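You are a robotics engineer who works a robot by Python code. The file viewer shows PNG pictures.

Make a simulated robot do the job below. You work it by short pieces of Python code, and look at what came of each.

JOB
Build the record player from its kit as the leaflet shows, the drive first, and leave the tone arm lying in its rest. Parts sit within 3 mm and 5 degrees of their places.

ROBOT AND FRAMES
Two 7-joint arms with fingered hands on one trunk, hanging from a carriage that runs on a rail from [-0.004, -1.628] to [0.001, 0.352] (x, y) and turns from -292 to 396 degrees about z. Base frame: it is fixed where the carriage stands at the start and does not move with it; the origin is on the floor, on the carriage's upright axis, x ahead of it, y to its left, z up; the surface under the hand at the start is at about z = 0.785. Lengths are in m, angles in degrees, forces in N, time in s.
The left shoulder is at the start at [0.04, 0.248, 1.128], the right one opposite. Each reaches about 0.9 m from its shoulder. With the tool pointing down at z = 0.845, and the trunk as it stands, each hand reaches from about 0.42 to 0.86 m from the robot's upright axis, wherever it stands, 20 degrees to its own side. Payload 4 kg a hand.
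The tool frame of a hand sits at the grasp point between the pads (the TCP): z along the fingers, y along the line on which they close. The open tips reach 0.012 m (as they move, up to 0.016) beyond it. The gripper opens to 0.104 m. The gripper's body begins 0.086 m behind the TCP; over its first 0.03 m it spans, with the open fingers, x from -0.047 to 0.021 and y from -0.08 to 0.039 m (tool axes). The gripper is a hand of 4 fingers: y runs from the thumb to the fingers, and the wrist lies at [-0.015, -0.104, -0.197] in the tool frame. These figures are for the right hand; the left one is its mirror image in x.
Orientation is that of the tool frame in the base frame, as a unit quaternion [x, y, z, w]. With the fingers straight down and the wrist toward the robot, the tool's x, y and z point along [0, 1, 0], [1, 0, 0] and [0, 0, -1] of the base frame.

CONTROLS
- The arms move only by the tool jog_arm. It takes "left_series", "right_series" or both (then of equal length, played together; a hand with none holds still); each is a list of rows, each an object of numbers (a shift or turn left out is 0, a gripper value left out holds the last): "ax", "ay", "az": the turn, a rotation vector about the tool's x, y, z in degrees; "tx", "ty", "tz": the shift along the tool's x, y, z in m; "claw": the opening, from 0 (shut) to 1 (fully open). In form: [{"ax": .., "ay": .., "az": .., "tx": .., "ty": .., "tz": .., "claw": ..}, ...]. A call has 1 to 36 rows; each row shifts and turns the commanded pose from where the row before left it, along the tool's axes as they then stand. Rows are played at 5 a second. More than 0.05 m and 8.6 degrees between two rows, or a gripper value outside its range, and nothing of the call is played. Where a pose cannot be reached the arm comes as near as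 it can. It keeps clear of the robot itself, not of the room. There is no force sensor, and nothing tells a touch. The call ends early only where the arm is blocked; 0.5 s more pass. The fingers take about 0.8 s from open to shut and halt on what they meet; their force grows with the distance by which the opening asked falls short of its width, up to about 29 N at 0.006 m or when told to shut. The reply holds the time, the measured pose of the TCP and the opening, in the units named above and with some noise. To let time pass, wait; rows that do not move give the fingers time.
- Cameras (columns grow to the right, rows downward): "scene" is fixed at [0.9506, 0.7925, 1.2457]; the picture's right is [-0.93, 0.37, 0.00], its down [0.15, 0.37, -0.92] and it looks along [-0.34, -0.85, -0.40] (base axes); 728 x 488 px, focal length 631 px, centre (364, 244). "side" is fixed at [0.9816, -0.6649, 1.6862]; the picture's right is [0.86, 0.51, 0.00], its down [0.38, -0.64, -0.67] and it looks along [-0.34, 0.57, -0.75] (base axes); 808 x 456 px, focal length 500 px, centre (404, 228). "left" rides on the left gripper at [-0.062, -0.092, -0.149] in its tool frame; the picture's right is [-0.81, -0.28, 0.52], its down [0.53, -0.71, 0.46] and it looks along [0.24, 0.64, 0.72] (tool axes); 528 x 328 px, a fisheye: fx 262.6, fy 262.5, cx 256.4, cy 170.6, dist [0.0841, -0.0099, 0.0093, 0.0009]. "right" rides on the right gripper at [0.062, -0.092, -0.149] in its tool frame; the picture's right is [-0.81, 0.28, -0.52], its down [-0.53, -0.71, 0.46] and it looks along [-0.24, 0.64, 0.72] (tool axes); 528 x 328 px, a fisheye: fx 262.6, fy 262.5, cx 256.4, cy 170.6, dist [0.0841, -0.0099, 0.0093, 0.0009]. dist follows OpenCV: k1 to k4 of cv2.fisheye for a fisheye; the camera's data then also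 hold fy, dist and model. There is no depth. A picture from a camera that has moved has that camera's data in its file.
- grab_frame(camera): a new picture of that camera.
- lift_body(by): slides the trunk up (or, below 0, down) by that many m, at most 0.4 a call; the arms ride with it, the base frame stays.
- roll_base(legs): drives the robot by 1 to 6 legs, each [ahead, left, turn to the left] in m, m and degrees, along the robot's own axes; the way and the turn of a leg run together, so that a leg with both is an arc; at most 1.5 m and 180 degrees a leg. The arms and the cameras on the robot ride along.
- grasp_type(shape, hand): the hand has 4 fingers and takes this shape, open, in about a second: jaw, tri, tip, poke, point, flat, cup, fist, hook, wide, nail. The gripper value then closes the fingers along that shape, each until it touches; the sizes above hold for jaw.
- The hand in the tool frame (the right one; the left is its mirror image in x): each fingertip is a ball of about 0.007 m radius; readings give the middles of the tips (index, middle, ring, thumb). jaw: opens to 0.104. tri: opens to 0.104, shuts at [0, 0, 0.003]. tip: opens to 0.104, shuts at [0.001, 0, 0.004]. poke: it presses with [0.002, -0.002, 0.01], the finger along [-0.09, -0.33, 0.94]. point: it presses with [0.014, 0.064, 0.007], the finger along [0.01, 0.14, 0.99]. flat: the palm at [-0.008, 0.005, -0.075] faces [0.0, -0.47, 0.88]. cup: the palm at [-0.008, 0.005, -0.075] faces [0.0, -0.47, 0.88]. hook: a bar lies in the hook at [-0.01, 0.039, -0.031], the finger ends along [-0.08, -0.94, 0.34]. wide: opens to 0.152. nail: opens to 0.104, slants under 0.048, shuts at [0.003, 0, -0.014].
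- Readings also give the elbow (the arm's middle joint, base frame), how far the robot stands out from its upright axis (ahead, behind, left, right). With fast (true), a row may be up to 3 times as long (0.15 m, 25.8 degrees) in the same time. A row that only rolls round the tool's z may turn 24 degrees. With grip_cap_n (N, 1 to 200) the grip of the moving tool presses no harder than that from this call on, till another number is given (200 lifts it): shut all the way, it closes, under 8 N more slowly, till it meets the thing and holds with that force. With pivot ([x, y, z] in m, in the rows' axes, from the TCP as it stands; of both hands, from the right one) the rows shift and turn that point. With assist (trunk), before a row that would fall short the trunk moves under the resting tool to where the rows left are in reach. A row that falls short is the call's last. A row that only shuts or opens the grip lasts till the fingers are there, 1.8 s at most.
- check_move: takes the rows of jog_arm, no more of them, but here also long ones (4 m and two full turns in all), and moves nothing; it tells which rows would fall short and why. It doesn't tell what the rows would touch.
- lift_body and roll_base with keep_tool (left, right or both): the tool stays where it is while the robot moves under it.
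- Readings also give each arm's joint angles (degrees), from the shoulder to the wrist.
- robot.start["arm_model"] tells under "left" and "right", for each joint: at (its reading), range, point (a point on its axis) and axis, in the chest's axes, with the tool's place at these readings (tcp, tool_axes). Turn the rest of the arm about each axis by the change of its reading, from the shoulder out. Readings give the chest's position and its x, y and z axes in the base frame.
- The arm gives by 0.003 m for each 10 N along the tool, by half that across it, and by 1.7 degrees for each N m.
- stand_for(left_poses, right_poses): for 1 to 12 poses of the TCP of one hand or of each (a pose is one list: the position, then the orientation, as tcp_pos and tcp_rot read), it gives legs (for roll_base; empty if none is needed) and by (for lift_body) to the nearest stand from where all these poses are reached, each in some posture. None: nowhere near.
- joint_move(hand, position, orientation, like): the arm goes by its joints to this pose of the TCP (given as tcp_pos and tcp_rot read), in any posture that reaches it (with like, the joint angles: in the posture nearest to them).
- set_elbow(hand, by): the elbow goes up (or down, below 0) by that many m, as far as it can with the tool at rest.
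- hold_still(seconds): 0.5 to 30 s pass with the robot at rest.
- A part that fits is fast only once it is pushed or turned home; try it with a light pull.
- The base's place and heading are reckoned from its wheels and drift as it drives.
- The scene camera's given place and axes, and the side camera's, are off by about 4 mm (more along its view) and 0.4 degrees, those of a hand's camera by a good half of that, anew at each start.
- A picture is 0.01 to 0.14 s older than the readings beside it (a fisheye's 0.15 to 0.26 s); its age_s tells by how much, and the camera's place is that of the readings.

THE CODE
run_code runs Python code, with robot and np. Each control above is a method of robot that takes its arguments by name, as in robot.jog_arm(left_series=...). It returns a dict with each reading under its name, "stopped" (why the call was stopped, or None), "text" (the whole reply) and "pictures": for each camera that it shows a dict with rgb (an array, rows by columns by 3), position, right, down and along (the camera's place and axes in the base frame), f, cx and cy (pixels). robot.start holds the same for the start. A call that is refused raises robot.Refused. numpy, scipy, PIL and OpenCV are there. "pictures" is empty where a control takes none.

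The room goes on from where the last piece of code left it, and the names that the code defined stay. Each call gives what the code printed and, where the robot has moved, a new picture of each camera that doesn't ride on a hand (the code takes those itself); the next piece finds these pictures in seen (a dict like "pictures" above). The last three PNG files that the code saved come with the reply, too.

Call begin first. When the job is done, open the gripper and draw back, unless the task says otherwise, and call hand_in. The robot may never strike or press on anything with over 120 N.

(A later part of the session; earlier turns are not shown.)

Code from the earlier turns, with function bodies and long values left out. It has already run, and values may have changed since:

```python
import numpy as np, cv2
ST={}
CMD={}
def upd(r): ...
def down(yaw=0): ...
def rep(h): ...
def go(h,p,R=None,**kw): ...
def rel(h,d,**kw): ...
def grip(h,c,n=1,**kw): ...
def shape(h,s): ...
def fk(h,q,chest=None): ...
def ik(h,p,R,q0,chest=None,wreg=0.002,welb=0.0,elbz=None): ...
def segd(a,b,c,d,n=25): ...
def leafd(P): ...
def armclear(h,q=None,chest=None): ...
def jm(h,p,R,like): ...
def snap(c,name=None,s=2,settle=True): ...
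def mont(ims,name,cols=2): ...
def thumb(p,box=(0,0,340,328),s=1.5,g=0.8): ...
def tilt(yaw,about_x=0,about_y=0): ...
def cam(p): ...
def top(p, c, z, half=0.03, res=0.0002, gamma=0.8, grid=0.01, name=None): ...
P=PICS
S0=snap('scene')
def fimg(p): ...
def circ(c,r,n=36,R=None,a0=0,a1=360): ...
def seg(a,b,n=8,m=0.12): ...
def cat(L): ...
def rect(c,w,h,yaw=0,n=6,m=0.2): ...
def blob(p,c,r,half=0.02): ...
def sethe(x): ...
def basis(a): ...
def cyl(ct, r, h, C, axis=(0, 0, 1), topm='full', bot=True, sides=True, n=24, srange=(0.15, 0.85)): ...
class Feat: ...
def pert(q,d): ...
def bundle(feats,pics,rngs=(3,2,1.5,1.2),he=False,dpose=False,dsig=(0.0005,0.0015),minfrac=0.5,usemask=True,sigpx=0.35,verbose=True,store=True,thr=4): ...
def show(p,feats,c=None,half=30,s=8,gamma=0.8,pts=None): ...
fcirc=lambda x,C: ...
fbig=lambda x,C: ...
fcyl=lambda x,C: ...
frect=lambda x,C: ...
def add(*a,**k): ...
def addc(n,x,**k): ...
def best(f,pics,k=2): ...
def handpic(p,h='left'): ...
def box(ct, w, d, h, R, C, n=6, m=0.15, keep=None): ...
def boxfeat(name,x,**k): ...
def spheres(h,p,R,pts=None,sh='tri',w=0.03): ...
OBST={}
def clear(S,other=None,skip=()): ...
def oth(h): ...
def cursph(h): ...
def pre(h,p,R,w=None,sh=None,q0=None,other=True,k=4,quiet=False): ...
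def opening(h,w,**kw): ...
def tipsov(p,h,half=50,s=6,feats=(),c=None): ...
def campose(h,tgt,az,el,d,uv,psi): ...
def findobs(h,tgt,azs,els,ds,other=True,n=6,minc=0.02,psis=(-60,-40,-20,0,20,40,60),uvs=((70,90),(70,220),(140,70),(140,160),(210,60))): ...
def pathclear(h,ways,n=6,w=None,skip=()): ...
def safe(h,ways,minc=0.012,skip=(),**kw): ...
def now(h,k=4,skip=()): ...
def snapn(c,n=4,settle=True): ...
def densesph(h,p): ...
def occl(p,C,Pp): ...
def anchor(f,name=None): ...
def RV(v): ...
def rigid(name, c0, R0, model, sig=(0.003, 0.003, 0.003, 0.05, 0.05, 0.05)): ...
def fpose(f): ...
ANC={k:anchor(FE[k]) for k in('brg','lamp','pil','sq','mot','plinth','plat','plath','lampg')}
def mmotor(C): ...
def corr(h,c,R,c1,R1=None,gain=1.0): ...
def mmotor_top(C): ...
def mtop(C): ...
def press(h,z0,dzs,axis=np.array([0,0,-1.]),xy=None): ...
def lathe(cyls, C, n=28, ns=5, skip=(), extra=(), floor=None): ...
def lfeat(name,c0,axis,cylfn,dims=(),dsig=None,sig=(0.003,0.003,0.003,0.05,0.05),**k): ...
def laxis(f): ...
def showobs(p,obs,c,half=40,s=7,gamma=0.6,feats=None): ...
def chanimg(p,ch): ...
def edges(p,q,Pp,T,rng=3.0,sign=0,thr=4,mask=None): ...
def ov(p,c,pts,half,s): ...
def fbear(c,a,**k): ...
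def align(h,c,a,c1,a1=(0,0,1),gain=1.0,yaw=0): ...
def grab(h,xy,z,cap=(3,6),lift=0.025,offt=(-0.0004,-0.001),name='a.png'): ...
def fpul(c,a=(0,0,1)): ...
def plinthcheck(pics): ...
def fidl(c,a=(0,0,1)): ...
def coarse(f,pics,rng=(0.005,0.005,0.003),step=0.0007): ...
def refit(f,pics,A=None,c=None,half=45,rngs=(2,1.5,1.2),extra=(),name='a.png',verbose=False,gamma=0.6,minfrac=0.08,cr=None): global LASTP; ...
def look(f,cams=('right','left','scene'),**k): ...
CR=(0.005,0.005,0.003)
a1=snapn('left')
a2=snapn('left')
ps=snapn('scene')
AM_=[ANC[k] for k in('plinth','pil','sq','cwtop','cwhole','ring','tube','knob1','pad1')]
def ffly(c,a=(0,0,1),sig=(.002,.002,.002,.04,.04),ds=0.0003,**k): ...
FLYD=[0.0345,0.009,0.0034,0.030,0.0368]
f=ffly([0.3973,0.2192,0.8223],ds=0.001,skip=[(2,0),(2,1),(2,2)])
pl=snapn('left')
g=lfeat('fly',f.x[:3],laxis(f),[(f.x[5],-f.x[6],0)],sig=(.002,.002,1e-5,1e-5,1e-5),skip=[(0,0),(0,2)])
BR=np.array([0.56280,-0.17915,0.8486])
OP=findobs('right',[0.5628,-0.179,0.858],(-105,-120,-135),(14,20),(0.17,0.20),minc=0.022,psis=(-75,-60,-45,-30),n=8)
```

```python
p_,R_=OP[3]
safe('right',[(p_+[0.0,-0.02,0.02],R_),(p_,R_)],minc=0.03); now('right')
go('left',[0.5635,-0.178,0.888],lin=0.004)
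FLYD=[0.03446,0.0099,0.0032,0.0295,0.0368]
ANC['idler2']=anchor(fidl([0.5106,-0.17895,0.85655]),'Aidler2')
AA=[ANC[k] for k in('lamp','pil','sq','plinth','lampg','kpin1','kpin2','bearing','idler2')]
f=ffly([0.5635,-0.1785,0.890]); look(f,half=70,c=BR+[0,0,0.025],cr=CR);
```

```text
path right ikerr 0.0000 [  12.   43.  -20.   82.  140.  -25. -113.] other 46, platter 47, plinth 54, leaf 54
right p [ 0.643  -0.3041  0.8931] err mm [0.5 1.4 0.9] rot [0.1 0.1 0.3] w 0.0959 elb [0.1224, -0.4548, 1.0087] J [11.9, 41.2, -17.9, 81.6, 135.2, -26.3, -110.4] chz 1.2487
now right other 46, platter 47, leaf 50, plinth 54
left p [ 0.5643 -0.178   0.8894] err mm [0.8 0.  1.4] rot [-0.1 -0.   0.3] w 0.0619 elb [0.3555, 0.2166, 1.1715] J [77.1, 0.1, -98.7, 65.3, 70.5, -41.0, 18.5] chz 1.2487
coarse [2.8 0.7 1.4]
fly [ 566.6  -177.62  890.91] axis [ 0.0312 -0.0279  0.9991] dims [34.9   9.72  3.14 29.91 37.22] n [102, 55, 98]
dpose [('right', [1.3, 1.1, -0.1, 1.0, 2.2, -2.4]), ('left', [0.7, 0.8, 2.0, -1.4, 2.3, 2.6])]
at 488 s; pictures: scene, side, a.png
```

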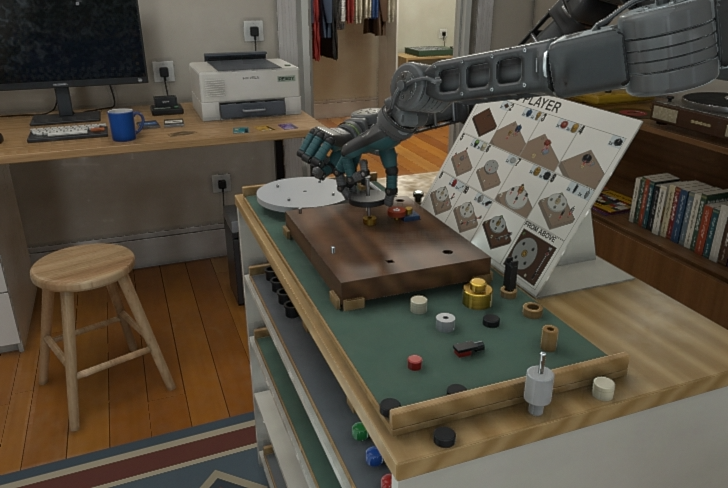

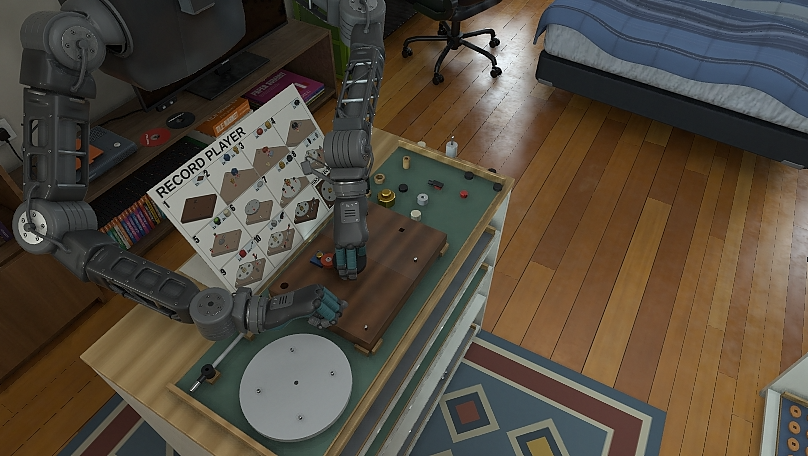

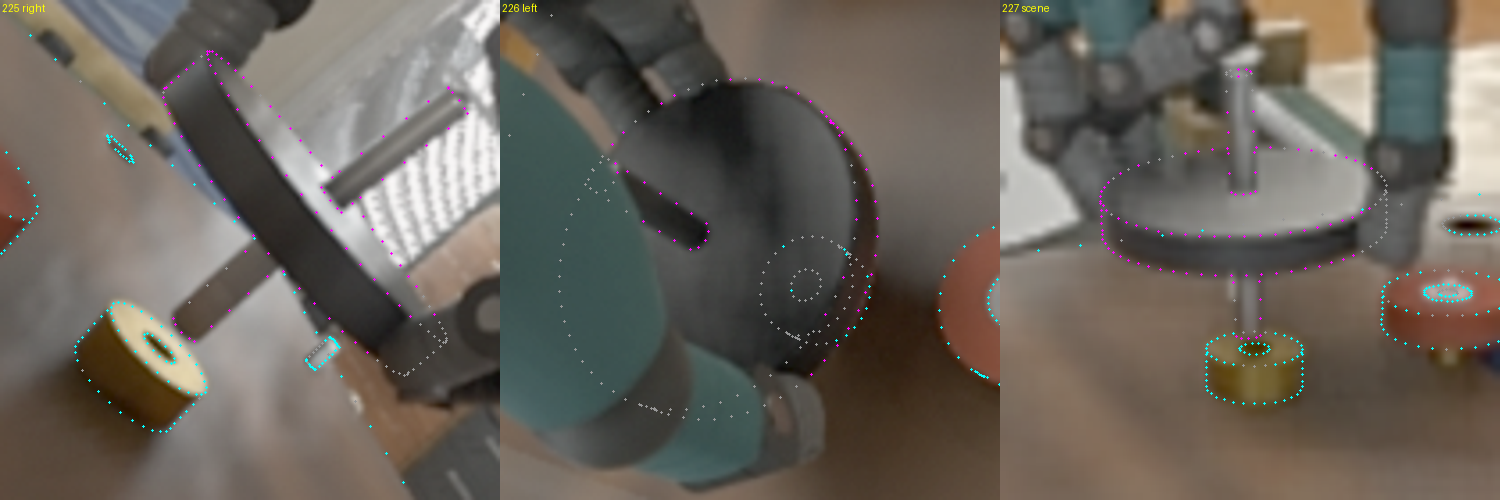

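```python
a=laxis(f); cb=f.x[:3]-a*0.037
go('left',*align('left',cb,a,BR+[0,0,0.002],gain=1.0),lin=0.002,ang=1)
def ffly(c,a=(0,0,1),sig=(.002,.002,.002,.04,.04),ds=0.0003,**k):
    return lfeat('fly',c,a,lambda d:[(d[0],-d[1],0),(d[2],0,d[3]),(d[5],-d[4],-d[1])],dims=FLYD,dsig=[ds]*6,sig=sig,**k)
FLYD=[0.0346,0.0098,0.0032,0.0298,0.037,0.0034]
f=ffly(BR+[0,0,0.039]); look(f,half=70,c=BR+[0,0,0.025],cr=(0.002,0.002,0.002));
a=laxis(f); cb=f.x[:3]-a*0.037; print((cb-BR)*1000)
showobs(LASTP[0],[],BR+[0,0,0.003],25,12,feats=[f,ANC['bearing']]).save('b.png')
```

```text
left p [ 0.5608 -0.1803  0.8878] err mm [ 1.  -0.7  3.2] rot [-0.   0.1  0.2] w 0.0619 elb [0.354, 0.2274, 1.1685] J [76.7, 1.2, -99.4, 67.8, 66.2, -38.7, 22.3] chz 1.2487
coarse [ 0.  -0.7  0. ]
fly [ 563.07 -179.71  887.42] axis [ 0.0044 -0.002   1.    ] dims [34.84  9.68  3.07 30.01 36.81  3.71] n [106, 56, 92]
dpose [('right', [1.4, 0.9, -0.1, 2.1, 1.9, -1.4]), ('left', [0.9, 0.3, 1.9, -0.7, 1.5, 1.7])]
[ 0.1076 -0.488   1.8199]
at 489 s; pictures: scene, side, a.png, b.png
```

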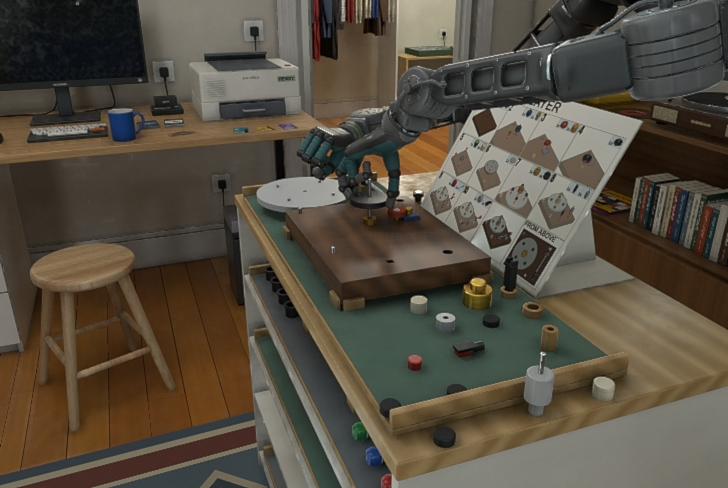

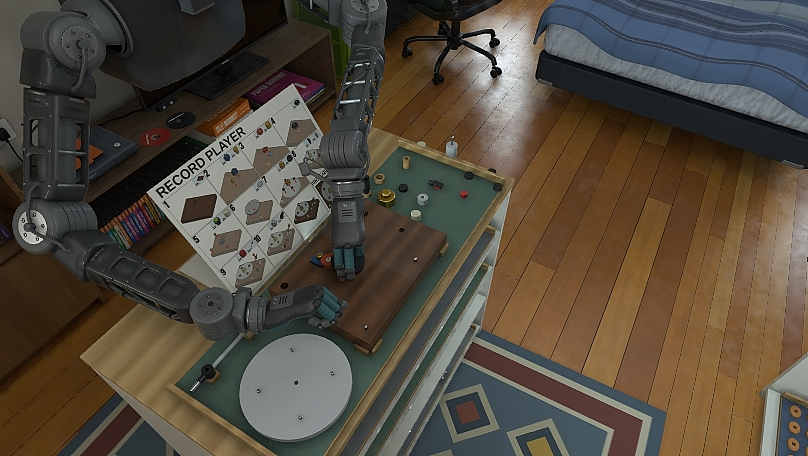

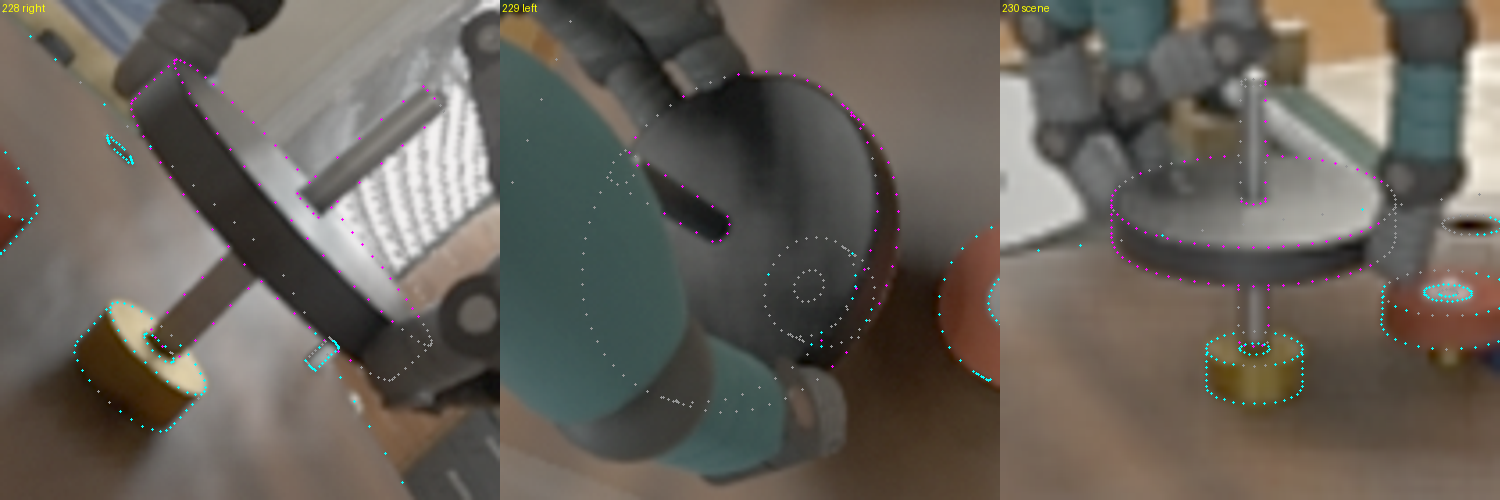

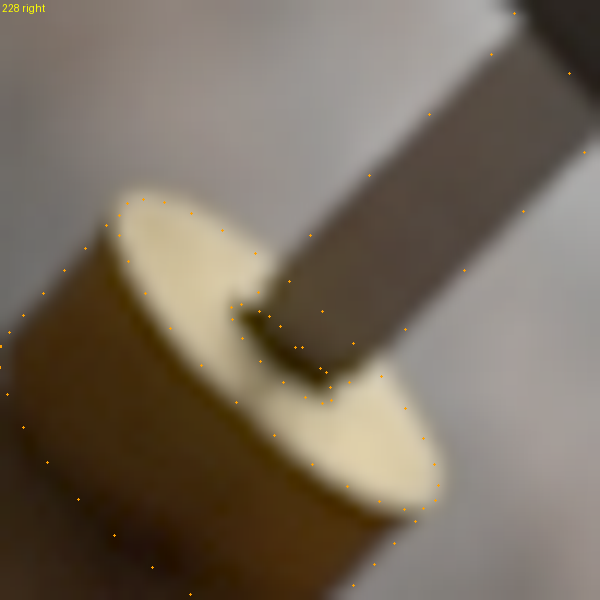

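```python
rel('left',[-0.0001,0.00045,-0.0005],lin=0.001,quiet=True)
rel('left',[0,0,-0.0065],lin=0.001)
FLYD[5]=0.0037
f=ffly(BR+[0,0,0.032],floor=-0.031); look(f,half=70,c=BR+[0,0,0.02],cr=(0.002,0.002,0.004));
```

```text
left p [ 0.5595 -0.1798  0.8811] err mm [-0.2 -0.6  3.5] rot [-0.   0.1  0.2] w 0.0619 elb [0.3525, 0.224, 1.1628] J [76.0, 1.1, -99.6, 67.2, 65.9, -38.3, 22.0] chz 1.2487
coarse [0. 0. 0.]
fly [ 563.   -178.99  880.54] axis [ 0.0032 -0.0015  1.    ] dims [34.8   9.72  3.08 30.03 37.    3.69] n [98, 60, 89]
dpose [('right', [1.3, 0.9, -0.0, 0.4, 2.3, -1.9]), ('left', [1.0, 0.6, 2.0, 0.1, 1.6, 2.1])]
at 492 s; pictures: scene, side, a.png
```

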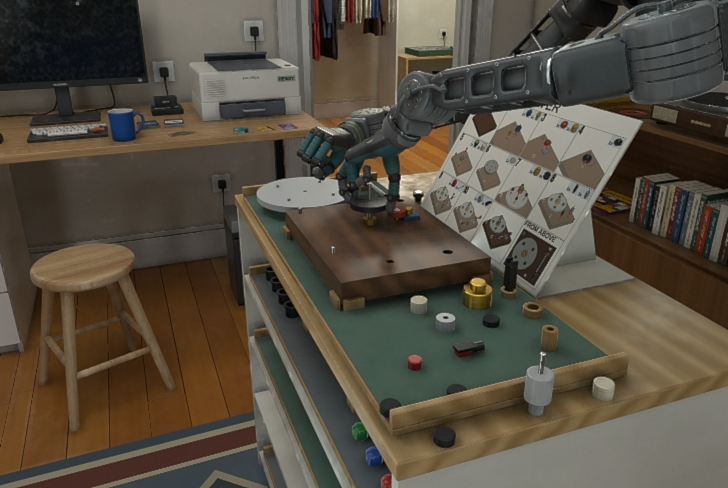

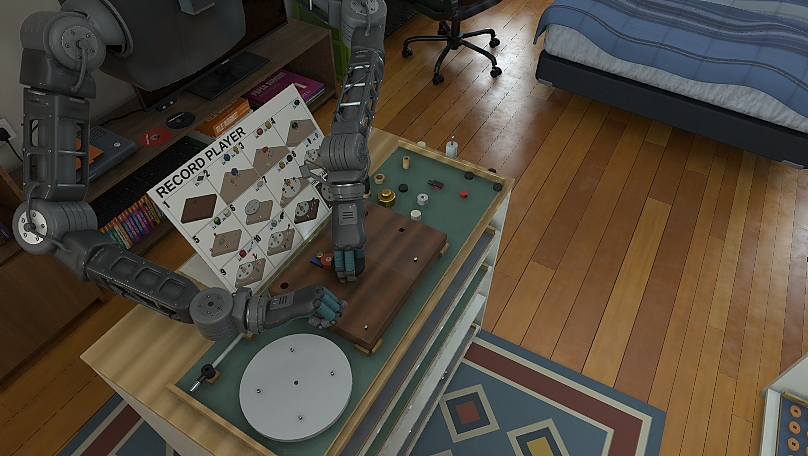

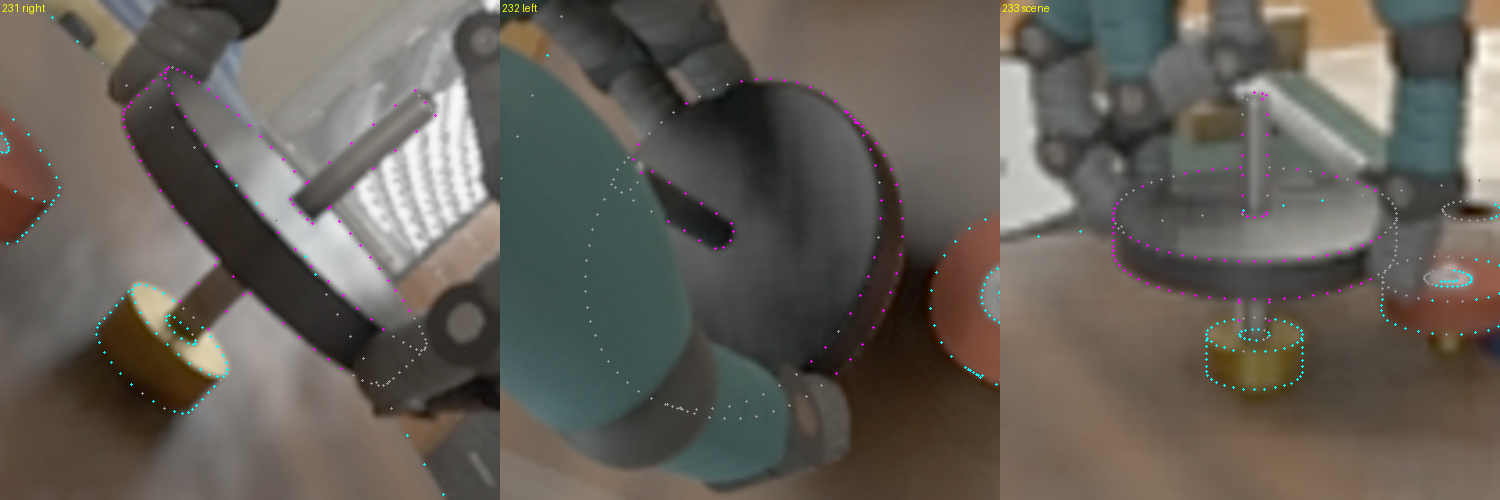

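```python
rel('left',[0,0,-0.012],lin=0.0015)
rel('left',[0,0,-0.009],lin=0.001)
f=ffly(BR+[0,0,0.011],floor=-0.0101); look(f,half=70,c=BR+[0,0,0.012],cr=(0.002,0.002,0.004),name='b.png')
if f.x[2]<0.8612:
    opening('left',0.080)
    rel('left',[0,0,0.05],lin=0.005)
    f=ffly(BR+[0,0,0.010],floor=-0.0101); look(f,half=70,c=BR+[0,0,0.012],cr=(0.002,0.002,0.003))
```

```text
left p [ 0.561  -0.1798  0.868 ] err mm [ 1.3 -0.6  2.4] rot [-0.   0.1  0.2] w 0.0619 elb [0.3505, 0.2216, 1.1579] J [74.8, 0.7, -99.9, 66.1, 65.2, -37.4, 21.7] chz 1.2487
left p [ 0.5609 -0.1789  0.8584] err mm [1.2 0.3 1.8] rot [-0.   0.1  0.2] w 0.0619 elb [0.3504, 0.221, 1.1527] J [73.9, 0.3, -100.1, 65.0, 64.9, -36.6, 21.2] chz 1.2487
coarse [0.7 0.  0. ]
fly [ 562.92 -178.83  859.75] axis [-0.0006  0.0004  1.    ] dims [34.39  9.94  3.13 30.65 37.    3.7 ] n [81, 57, 91]
dpose [('right', [1.2, 1.0, -0.1, 1.1, 2.2, -1.1]), ('left', [0.9, 0.8, 1.9, -0.7, 2.4, 2.1])]
left width 0.0798 tips [[-0.0086, 0.0469, 0.0045], [0.0095, 0.0483, 0.0041], [0.025, -0.0066, -0.0566], [-0.0004, -0.0477, 0.0036]] None
left p [ 0.5601 -0.1793  0.9088] err mm [ 0.4 -0.1  2.2] rot [-0.   0.1  0.2] w 0.0798 elb [0.3599, 0.2309, 1.1774] J [78.6, 2.2, -98.2, 70.1, 67.1, -40.8, 22.6] chz 1.2471
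coarse [0.  0.  1.4]
fly [ 562.87 -178.81  859.74] axis [-0.0017  0.0023  1.    ] dims [34.61  9.82  3.17 29.67 37.    3.7 ] n [109, 83, 118]
dpose [('right', [1.3, 0.9, 0.0, 1.3, 1.9, -1.2]), ('left', [1.1, 0.6, 1.7, -1.2, 2.2, 2.7])]
at 501 s; pictures: scene, side, b.png, a.png
```

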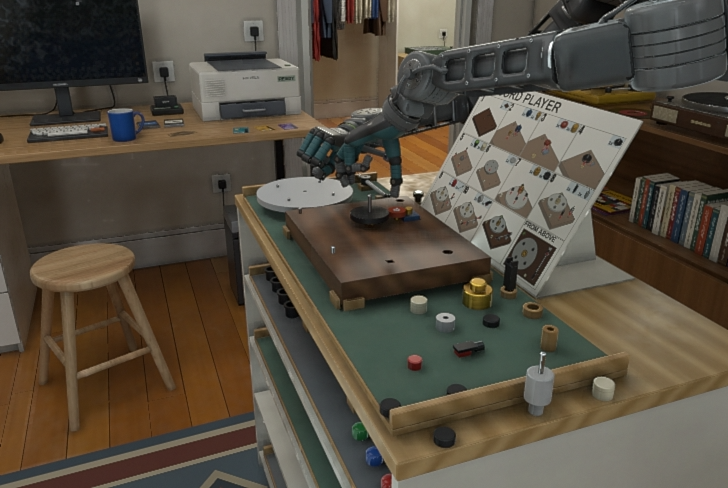

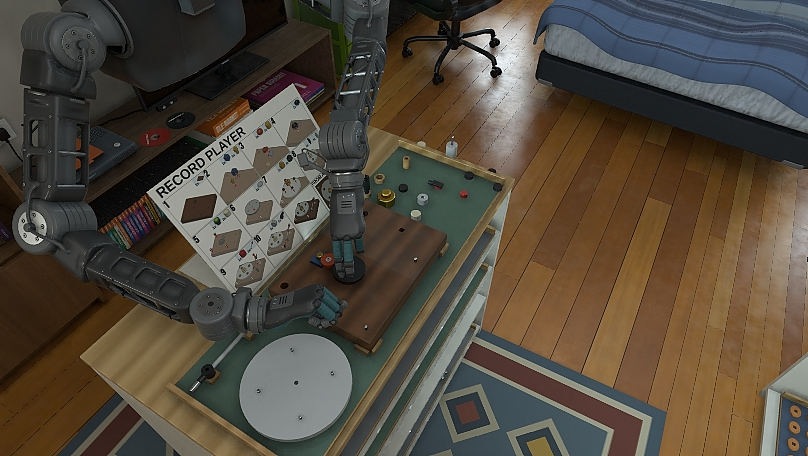

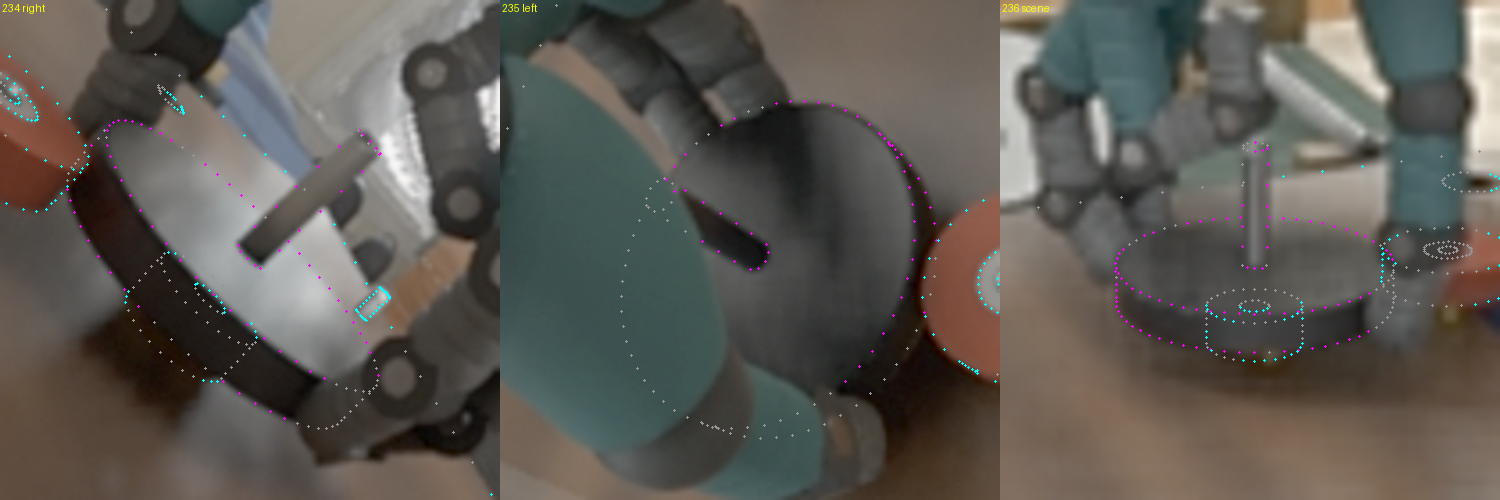

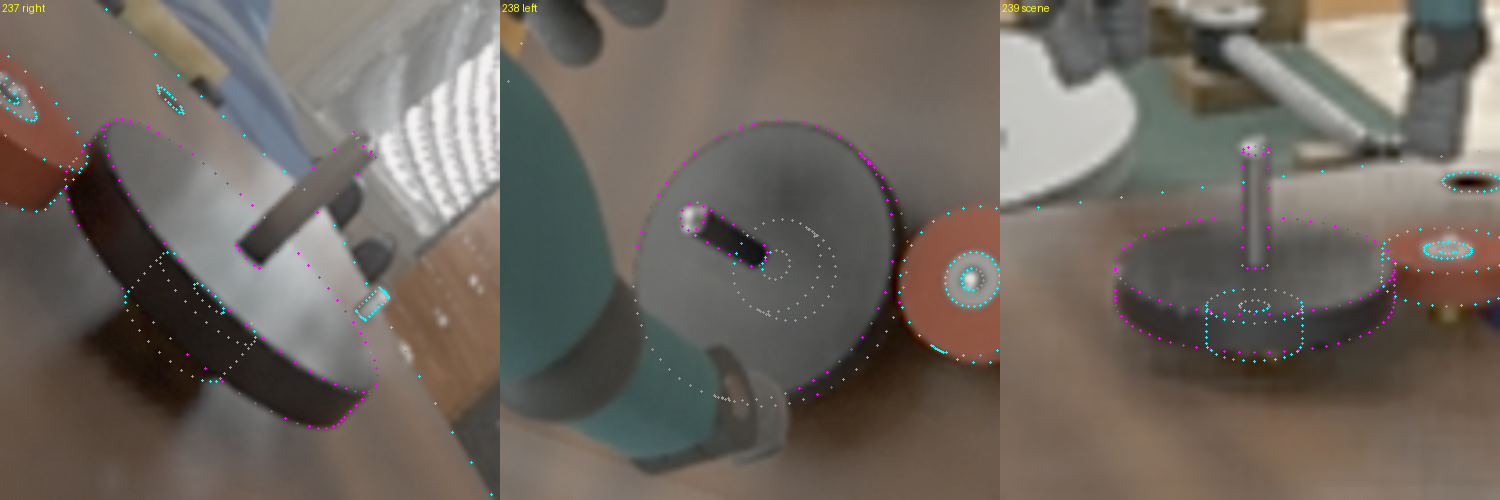

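```python
opening('left',0.055); opening('left',0.036)
xy=BR[:2]-[0.001,0.0006]
go('left',np.r_[xy,0.874],down(-55),lin=0.005)
press('left',0.870,[0,0.003,0.006])
go('left',np.r_[xy,0.91],lin=0.006)
AA=[ANC[k] for k in('lamp','pil','sq','plinth','lampg','kpin1','kpin2','idler2')]
f=ffly(BR+[0,0,0.011],floor=-0.0101); look(f,half=70,c=BR+[0,0,0.012],cr=(0.001,0.001,0.003))
OBST['fly']=(0.5629,-0.1788,0.035,0.84,0.86); OBST['flypin']=(0.5629,-0.1788,0.0035,0.84,0.89)
```

```text
left width 0.0553 tips [[-0.0089, 0.0348, 0.005], [0.0083, 0.0354, 0.0034], [0.025, -0.0066, -0.0566], [0.001, -0.0347, 0.0033]] None
left width 0.0365 tips [[-0.009, 0.0258, 0.004], [0.0087, 0.0264, 0.0036], [0.025, -0.0066, -0.0566], [-0.0002, -0.0263, 0.0029]] None
left p [ 0.5621 -0.1801  0.8757] err mm [ 0.3 -0.4  1.7] rot [-0.3  0.   0.1] w 0.0365 elb [0.3533, 0.2139, 1.1594] J [75.4, -0.5, -98.5, 64.0, 69.4, -40.2, 18.0] chz 1.2472
dz 0.0 err [ 0.2 -1.8  3.4] fk [ 0.9 -1.4  3.1] rot [-0.3  0.   0.1] tips [[-9.0, 24.8, 3.6], [8.7, 26.4, 3.6], [-0.2, -26.3, 2.9]] w 0.0366
dz 3.0 err [ 1.3 -1.9  5.3] fk [ 1.7 -0.9  5.1] rot [-0.4  0.   0.1] tips [[-9.0, 24.8, 3.6], [9.8, 25.4, 3.7], [-0.2, -26.3, 2.9]] w 0.0363
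dz 6.0 err [ 1.5 -1.5  8.7] fk [ 1.3 -0.4  8.5] rot [-0.3  0.   0.2] tips [[-9.0, 24.8, 3.6], [9.1, 25.4, 3.9], [-0.2, -26.6, 2.5]] w 0.0365
left p [ 0.5631 -0.181   0.9116] err mm [ 1.3 -1.3  1.6] rot [-0.3  0.1  0.2] w 0.0366 elb [0.3575, 0.2215, 1.1785] J [78.7, 0.8, -97.2, 67.3, 70.9, -43.1, 19.0] chz 1.2482
coarse [0. 0. 0.]
fly [ 563.06 -179.14  859.77] axis [-0.001   0.0018  1.    ] dims [34.62  9.81  3.18 29.83 37.    3.7 ] n [105, 95, 105]
dpose [('right', [1.2, 1.0, 0.1, 1.0, 1.8, -2.5]), ('left', [1.1, 0.5, 1.9, -3.2, 2.7, 2.0])]
at 512 s; pictures: scene, side, a.png
```

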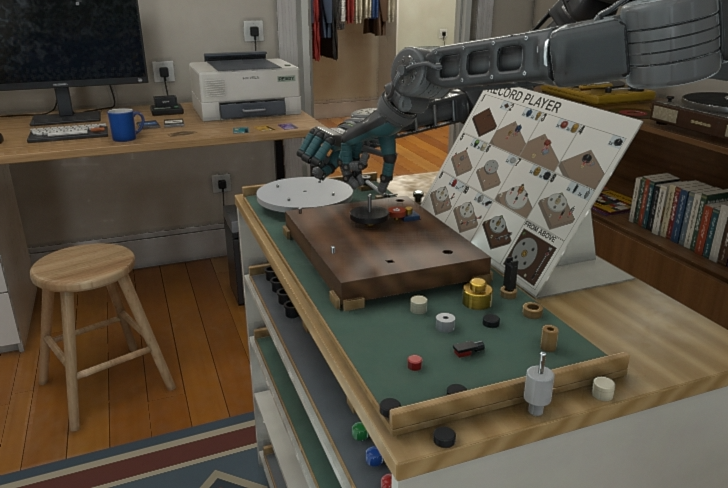

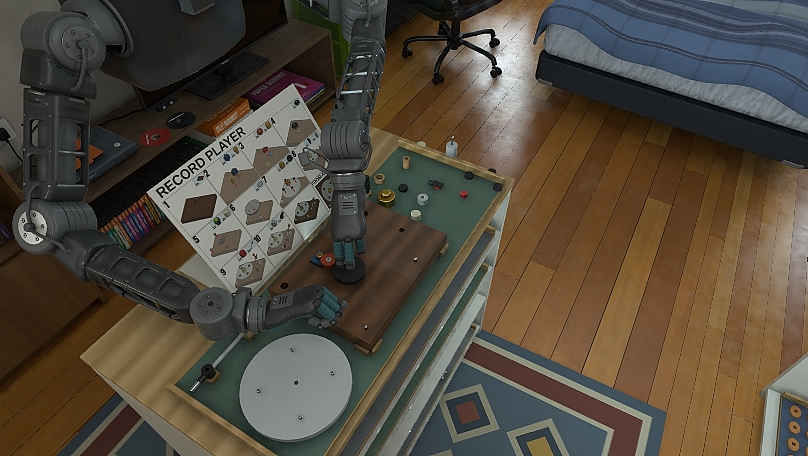

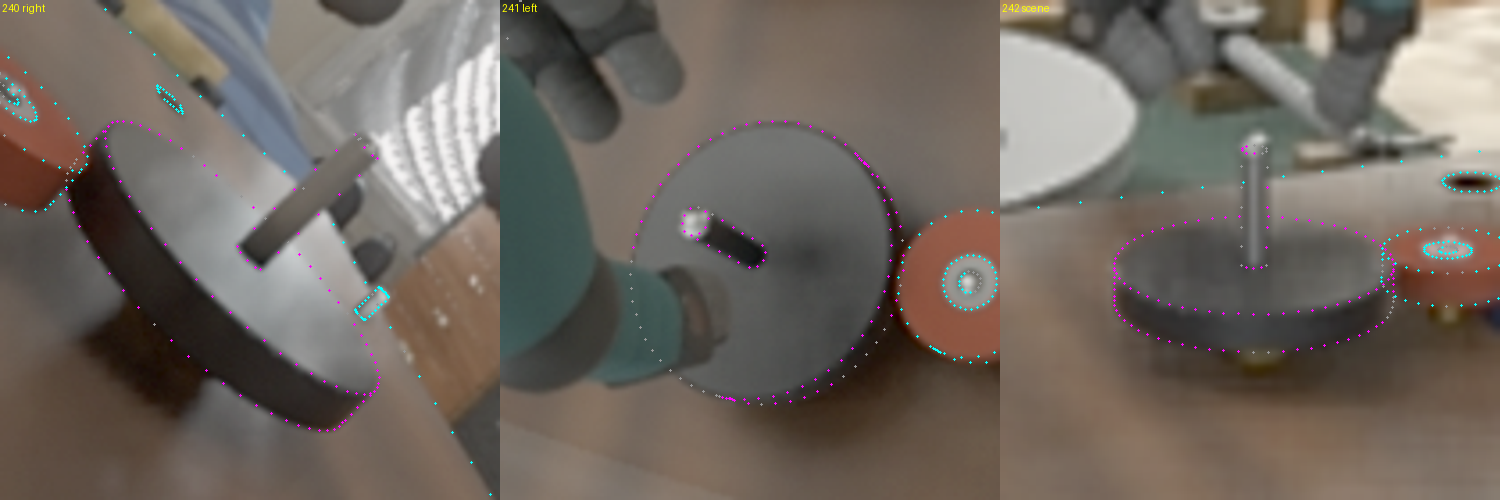

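```python
safe('left',[([0.56,-0.17,0.94],None),([0.56,0.08,0.95],down(-50))],minc=0.012)
safe('right',[(CMD['right'][0]+[-0.02,-0.06,0.07],None),([0.52,-0.44,0.98],down(60))],minc=0.03)
upd(robot.set_elbow(hand='right',by=0.1)); rep('right')
shape('right','tri'); opening('right',0.05); opening('right',0.032)
for yw in(45,60,75,90): pre('right',[0.3643,-0.3959,0.815],down(yw),k=6)
```

```text
path left ikerr 0.0000 [ 83.  43. -97. 100.  76. -43.  12.] flypin 23, fly 44, idler 53, bearing 56
left p [0.5617 0.0784 0.9523] err mm [ 1.7 -1.6  2.3] rot [-0.4 -0.  -0. ] w 0.0366 elb [0.2964, 0.4452, 1.2121] J [82.0, 42.8, -95.8, 99.7, 75.5, -43.1, 11.3] chz 1.2521
path right ikerr 0.0000 [ 37.  73. -37.  87. 107. -70. -58.] platter 59, leaf 59, plinth 69, kpin2 78
right p [ 0.5216 -0.4391  0.9805] err mm [1.6 0.9 0.5] rot [ 0.1  0.1 -0.3] w 0.0959 elb [0.1309, -0.5528, 1.1782] J [38.2, 73.0, -37.6, 87.1, 107.3, -69.3, -57.7] chz 1.252
right p [ 0.5224 -0.4395  0.9807] err mm [2.4 0.5 0.7] rot [0.  0.  0.1] w 0.0959 elb [0.1445, -0.555, 1.2809] J [109.6, 75.6, -126.5, 86.5, 132.1, -53.8, -68.6] chz 1.2602
right tri 0.0956 [[0.0095, 0.0541, 0.0042], [-0.0088, 0.0532, 0.0045], [-0.0252, -0.007, -0.0552], [0.0017, -0.0564, 0.0038]] None
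right width 0.0499 tips [[0.0087, 0.032, 0.004], [-0.0091, 0.0315, 0.0038], [-0.0252, -0.007, -0.0552], [0.0003, -0.0333, 0.0027]] None
right width 0.0312 tips [[0.0087, 0.0236, 0.0044], [-0.0089, 0.0239, 0.0035], [-0.0252, -0.007, -0.0552], [0.0005, -0.0242, 0.0034]] None
pre right [  96.   93. -138.  112.  106.  -20.  -49.] err 0.0000 0.0 | lamp 4, mat 15, table 18, leaf 20, plinth 71, arm 77
pre right [  97.   89. -139.  107.  124.  -29.  -76.] err 0.0000 0.0 | lamp 4, leaf 14, mat 17, table 18, plinth 72, arm 78
pre right [  95.   85. -136.  103.  132.  -38.  -92.] err 0.0000 0.0 | lamp 4, leaf 8, table 18, mat 21, plinth 72, arm 81
pre right [  93.   80. -134.   98.  134.  -47. -104.] err 0.0000 0.0 | leaf 3, lamp 4, table 18, mat 26, plinth 77, arm 78
at 525 s; pictures: scene, side
```

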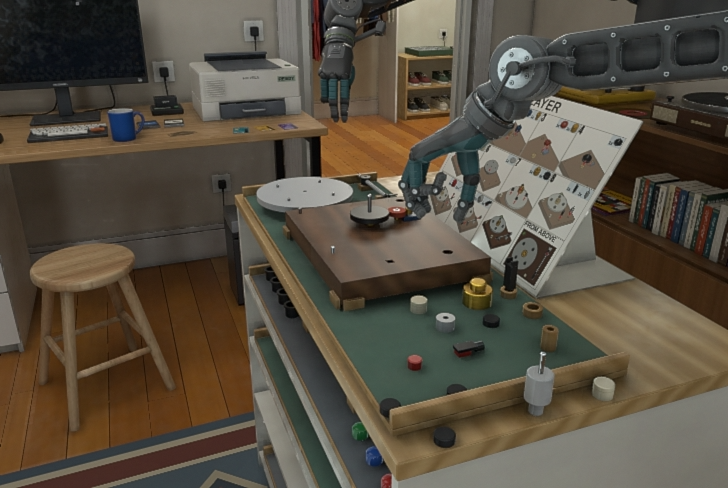

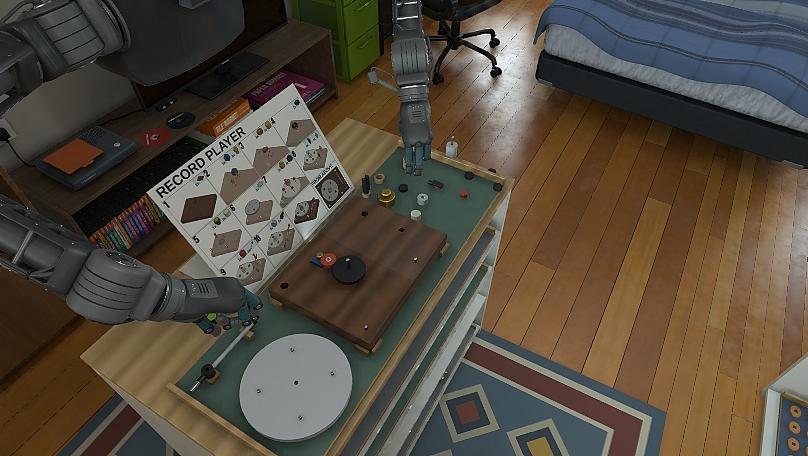

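```python
upd(robot.set_elbow(hand='right',by=-0.05)); rep('right')
safe('right',[([0.40,-0.42,0.92],down(50)),([0.3643,-0.3959,0.86],down(48),0.012)],skip=('lamp',)); now('right')
pr=snapn('right'); ps=snapn('scene'); pd=snapn('side')
def flamp(c,a=(0,0,1),ds=0.001,sig=(.002,.002,.002,.04,.04),**k):
    return lfeat('lamp',c,a,lambda d:[(d[0],-d[1],0),(d[2],-d[3],-d[1])],dims=LAMPD,dsig=[ds]*4,sig=sig,extra=[(0.0087,0.0005)],**k)
LAMPD=[0.011,0.012,0.0077,0.031]
f=flamp([0.3643,-0.3959,0.8162],sig=(.002,.002,.001,1e-5,1e-5),ds=0.002)
refit(f,[pr,P[50],P[51],P[52],P[65],S0],A=[],half=26,c=[0.3643,-0.3959,0.803],rngs=(2.5,2,1.5,1.2));
```

```text
right p [ 0.5214 -0.4385  0.9784] err mm [ 1.4  1.5 -1.6] rot [0.2 0.2 0.2] w 0.0316 elb [0.1355, -0.5604, 1.2324] J [71.5, 77.9, -80.1, 86.6, 119.4, -61.0, -62.5] chz 1.2555
path right ikerr 0.0000 [ 58.  97. -94. 117. 110. -26. -51.] leaf 32, mat 55, table 63, plinth 86
right p [ 0.3653 -0.3948  0.8591] err mm [ 1.   1.1 -0.9] rot [ 0.2 -0.2  0.2] w 0.0316 elb [0.0254, -0.5754, 1.2514] J [59.5, 98.2, -94.3, 118.2, 109.1, -26.9, -50.0] chz 1.2455
now right leaf 32, lamp 34, mat 55, table 63
lamp [ 364.08 -394.82  814.09] axis [ 0. -0.  1.] dims [11.3   8.41  7.24 31.18] n [38, 83, 81, 37, 43, 83]
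dpose [('right', [-0.5, -0.5, 0.1, 2.7, -1.9, 0.5]), ('right', [0.2, -0.4, -0.3, -3.7, -0.7, -1.2]), ('right', [0.1, 0.1, 0.0, 3.3, -0.5, 1.4]), ('left', [-0.0, -0.1, -0.4, 2.4, -0.4, 0.8])]
at 530 s; pictures: scene, side, a.png
```

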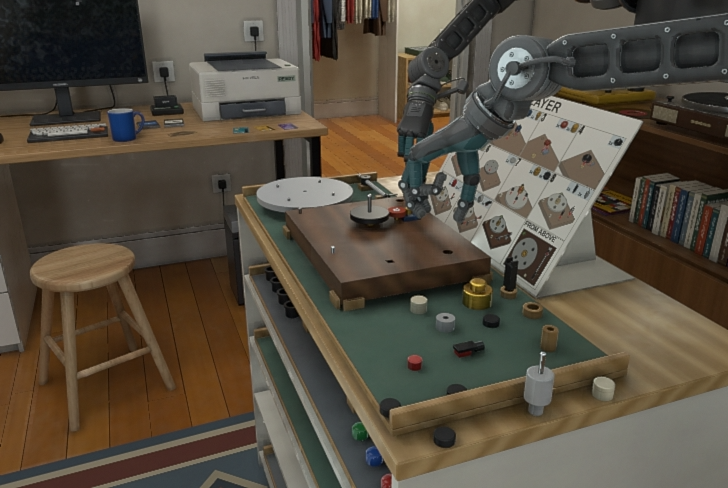

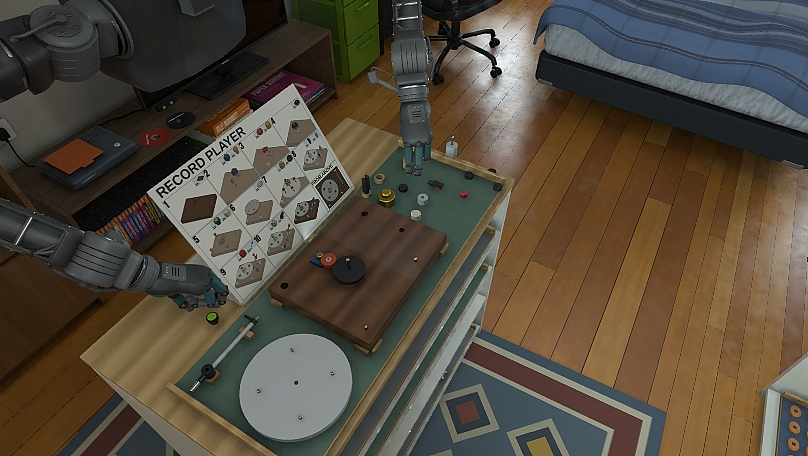

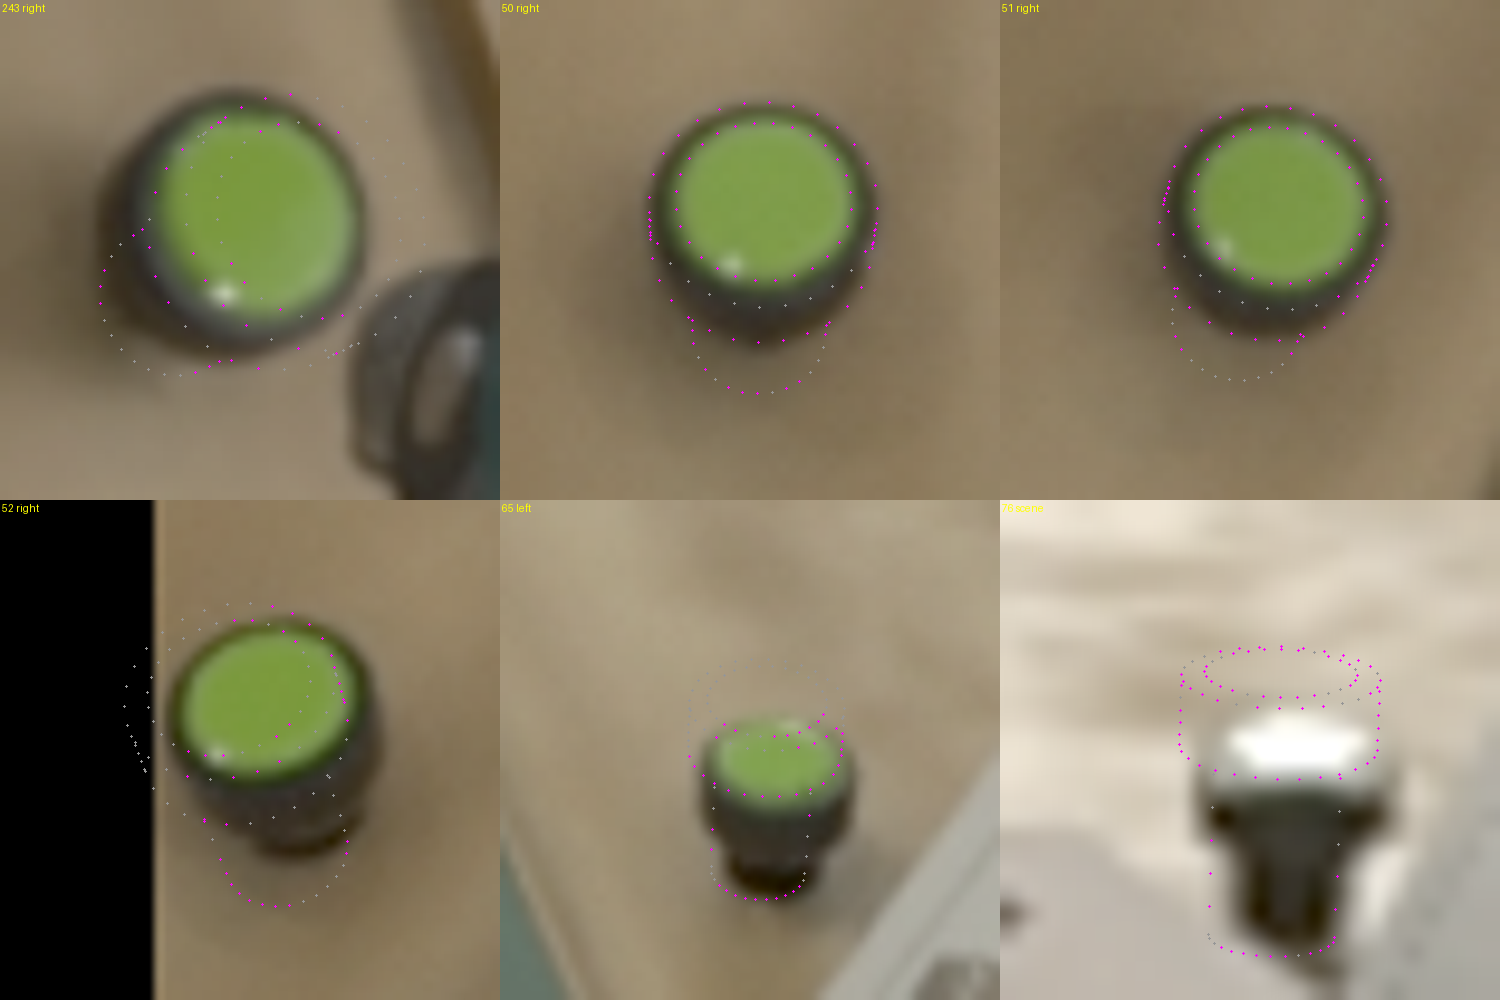

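```python
LAMPD=[0.012,0.009,0.0077,0.022]
f=flamp([0.363,-0.398,0.8075],sig=(.002,.002,.002,1e-5,1e-5),ds=0.002)
refit(f,[pr,P[50],P[51],P[52],P[65],S0],A=[],half=26,c=[0.3643,-0.3959,0.803],rngs=(2.5,2,1.5,1.2),cr=(0.005,0.005,0.004));
```

```text
coarse [ 0.7  4.9 -0.7]
lamp [ 363.53 -391.34  806.38] axis [ 0. -0.  1.] dims [11.57  9.35  7.03 20.8 ] n [86, 77, 81, 70, 96, 98]
dpose [('right', [-0.5, -0.5, 0.1, 2.7, -1.9, 0.5]), ('right', [0.2, -0.4, -0.3, -3.7, -0.7, -1.2]), ('right', [0.1, 0.1, 0.0, 3.3, -0.5, 1.4]), ('left', [-0.0, -0.1, -0.4, 2.4, -0.4, 0.8])]
at 530 s; pictures: a.png
```

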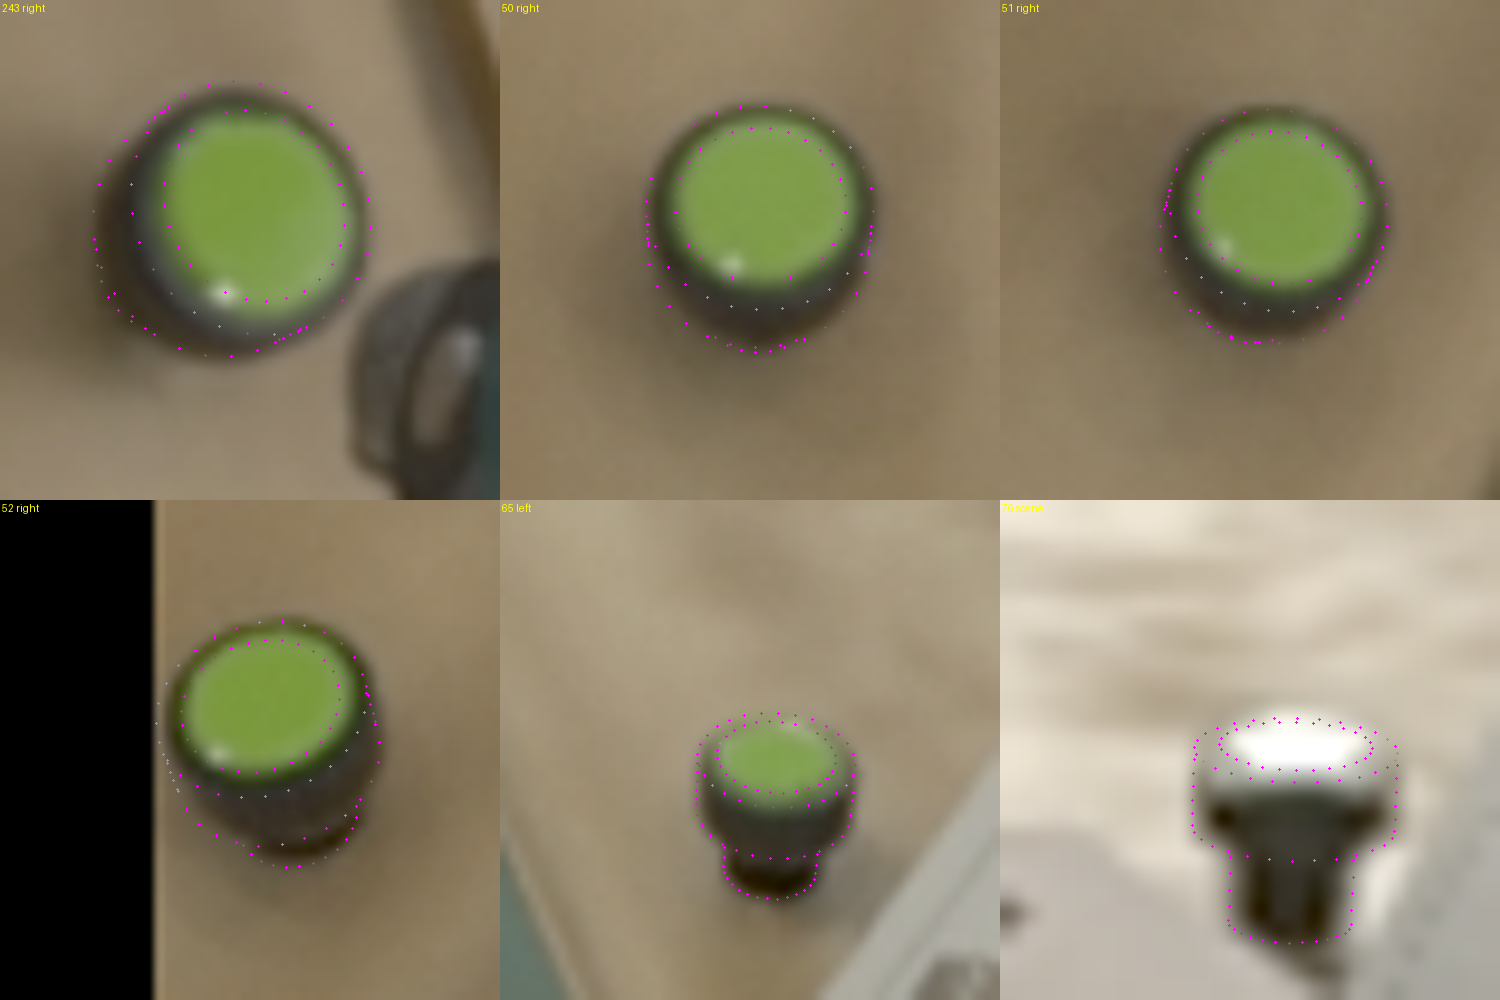

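```python
OBST['lamp']=(0.3635,-0.3913,0.0117,0.78,0.8065)
LAMPD=[0.0117,0.0093,0.0073,0.0208]
pre('right',[0.3635,-0.3913,0.804],down(42),k=6)
safe('right',[([0.3635,-0.3913,0.83],down(42))],skip=('lamp',),lin=0.008,ang=2)
pr=snapn('right'); g=flamp([0.3635,-0.3913,0.8064],sig=(.002,.002,1e-5,1e-5,1e-5),ds=1e-5); refit(g,[pr],A=[],half=30,name='b.png',cr=(0.002,0.002,0))
grab('right',g.x[:2],0.8045,cap=(4,8),lift=0.02,offt=(0.0,0.0))
```

```text
pre right [ 55.  93. -99. 114. 100. -16. -39.] err 0.0000 0.0 | lamp 3, table 7, mat 9, leaf 15, plinth 67, arm 79
path right ikerr 0.0000 [ 56.  96. -96. 118.  99. -19. -37.] leaf 22, mat 27, table 33, plinth 72
right p [ 0.3651 -0.3901  0.8298] err mm [ 1.6  1.2 -0.2] rot [ 0.  -0.3 -0.2] w 0.0316 elb [0.0375, -0.5711, 1.2456] J [55.7, 95.6, -95.8, 117.5, 98.8, -19.2, -36.9] chz 1.2455
coarse [-0.7 -0.7 -0. ]
lamp [ 362.65 -391.71  806.4 ] axis [-0.  0.  1.] dims [11.7  9.3  7.3 20.8] n [66]
dpose []
right p [ 0.3645 -0.3897  0.8032] err mm [ 1.9  2.  -1.3] rot [ 0.1 -0.  -0. ] w 0.0316 elb [0.0495, -0.5751, 1.2308] J [53.8, 92.7, -97.3, 114.6, 99.9, -16.0, -39.1] chz 1.2455
right width 0.0172 tips [[0.0075, 0.0154, 0.0037], [-0.0087, 0.0176, 0.0042], [-0.025, -0.0077, -0.0611], [0.0006, -0.0159, 0.0024]] None
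right width 0.0177 tips [[0.0095, 0.016, 0.0044], [-0.0083, 0.0162, 0.004], [-0.025, -0.0041, -0.0651], [0.0006, -0.0159, 0.0024]] None
right p [ 0.3635 -0.3907  0.8246] err mm [0.9 1.  0.1] rot [-0.1 -0.2 -0.2] w 0.0177 elb [0.0381, -0.5759, 1.2419] J [54.6, 95.2, -95.5, 117.0, 99.1, -18.5, -37.5] chz 1.2455
0.0177 [[0.0095, 0.016, 0.0044], [-0.0083, 0.0162, 0.004], [-0.025, -0.0041, -0.0651], [0.0006, -0.0159, 0.0024]]
at 538 s; pictures: scene, side, b.png, a.png
```

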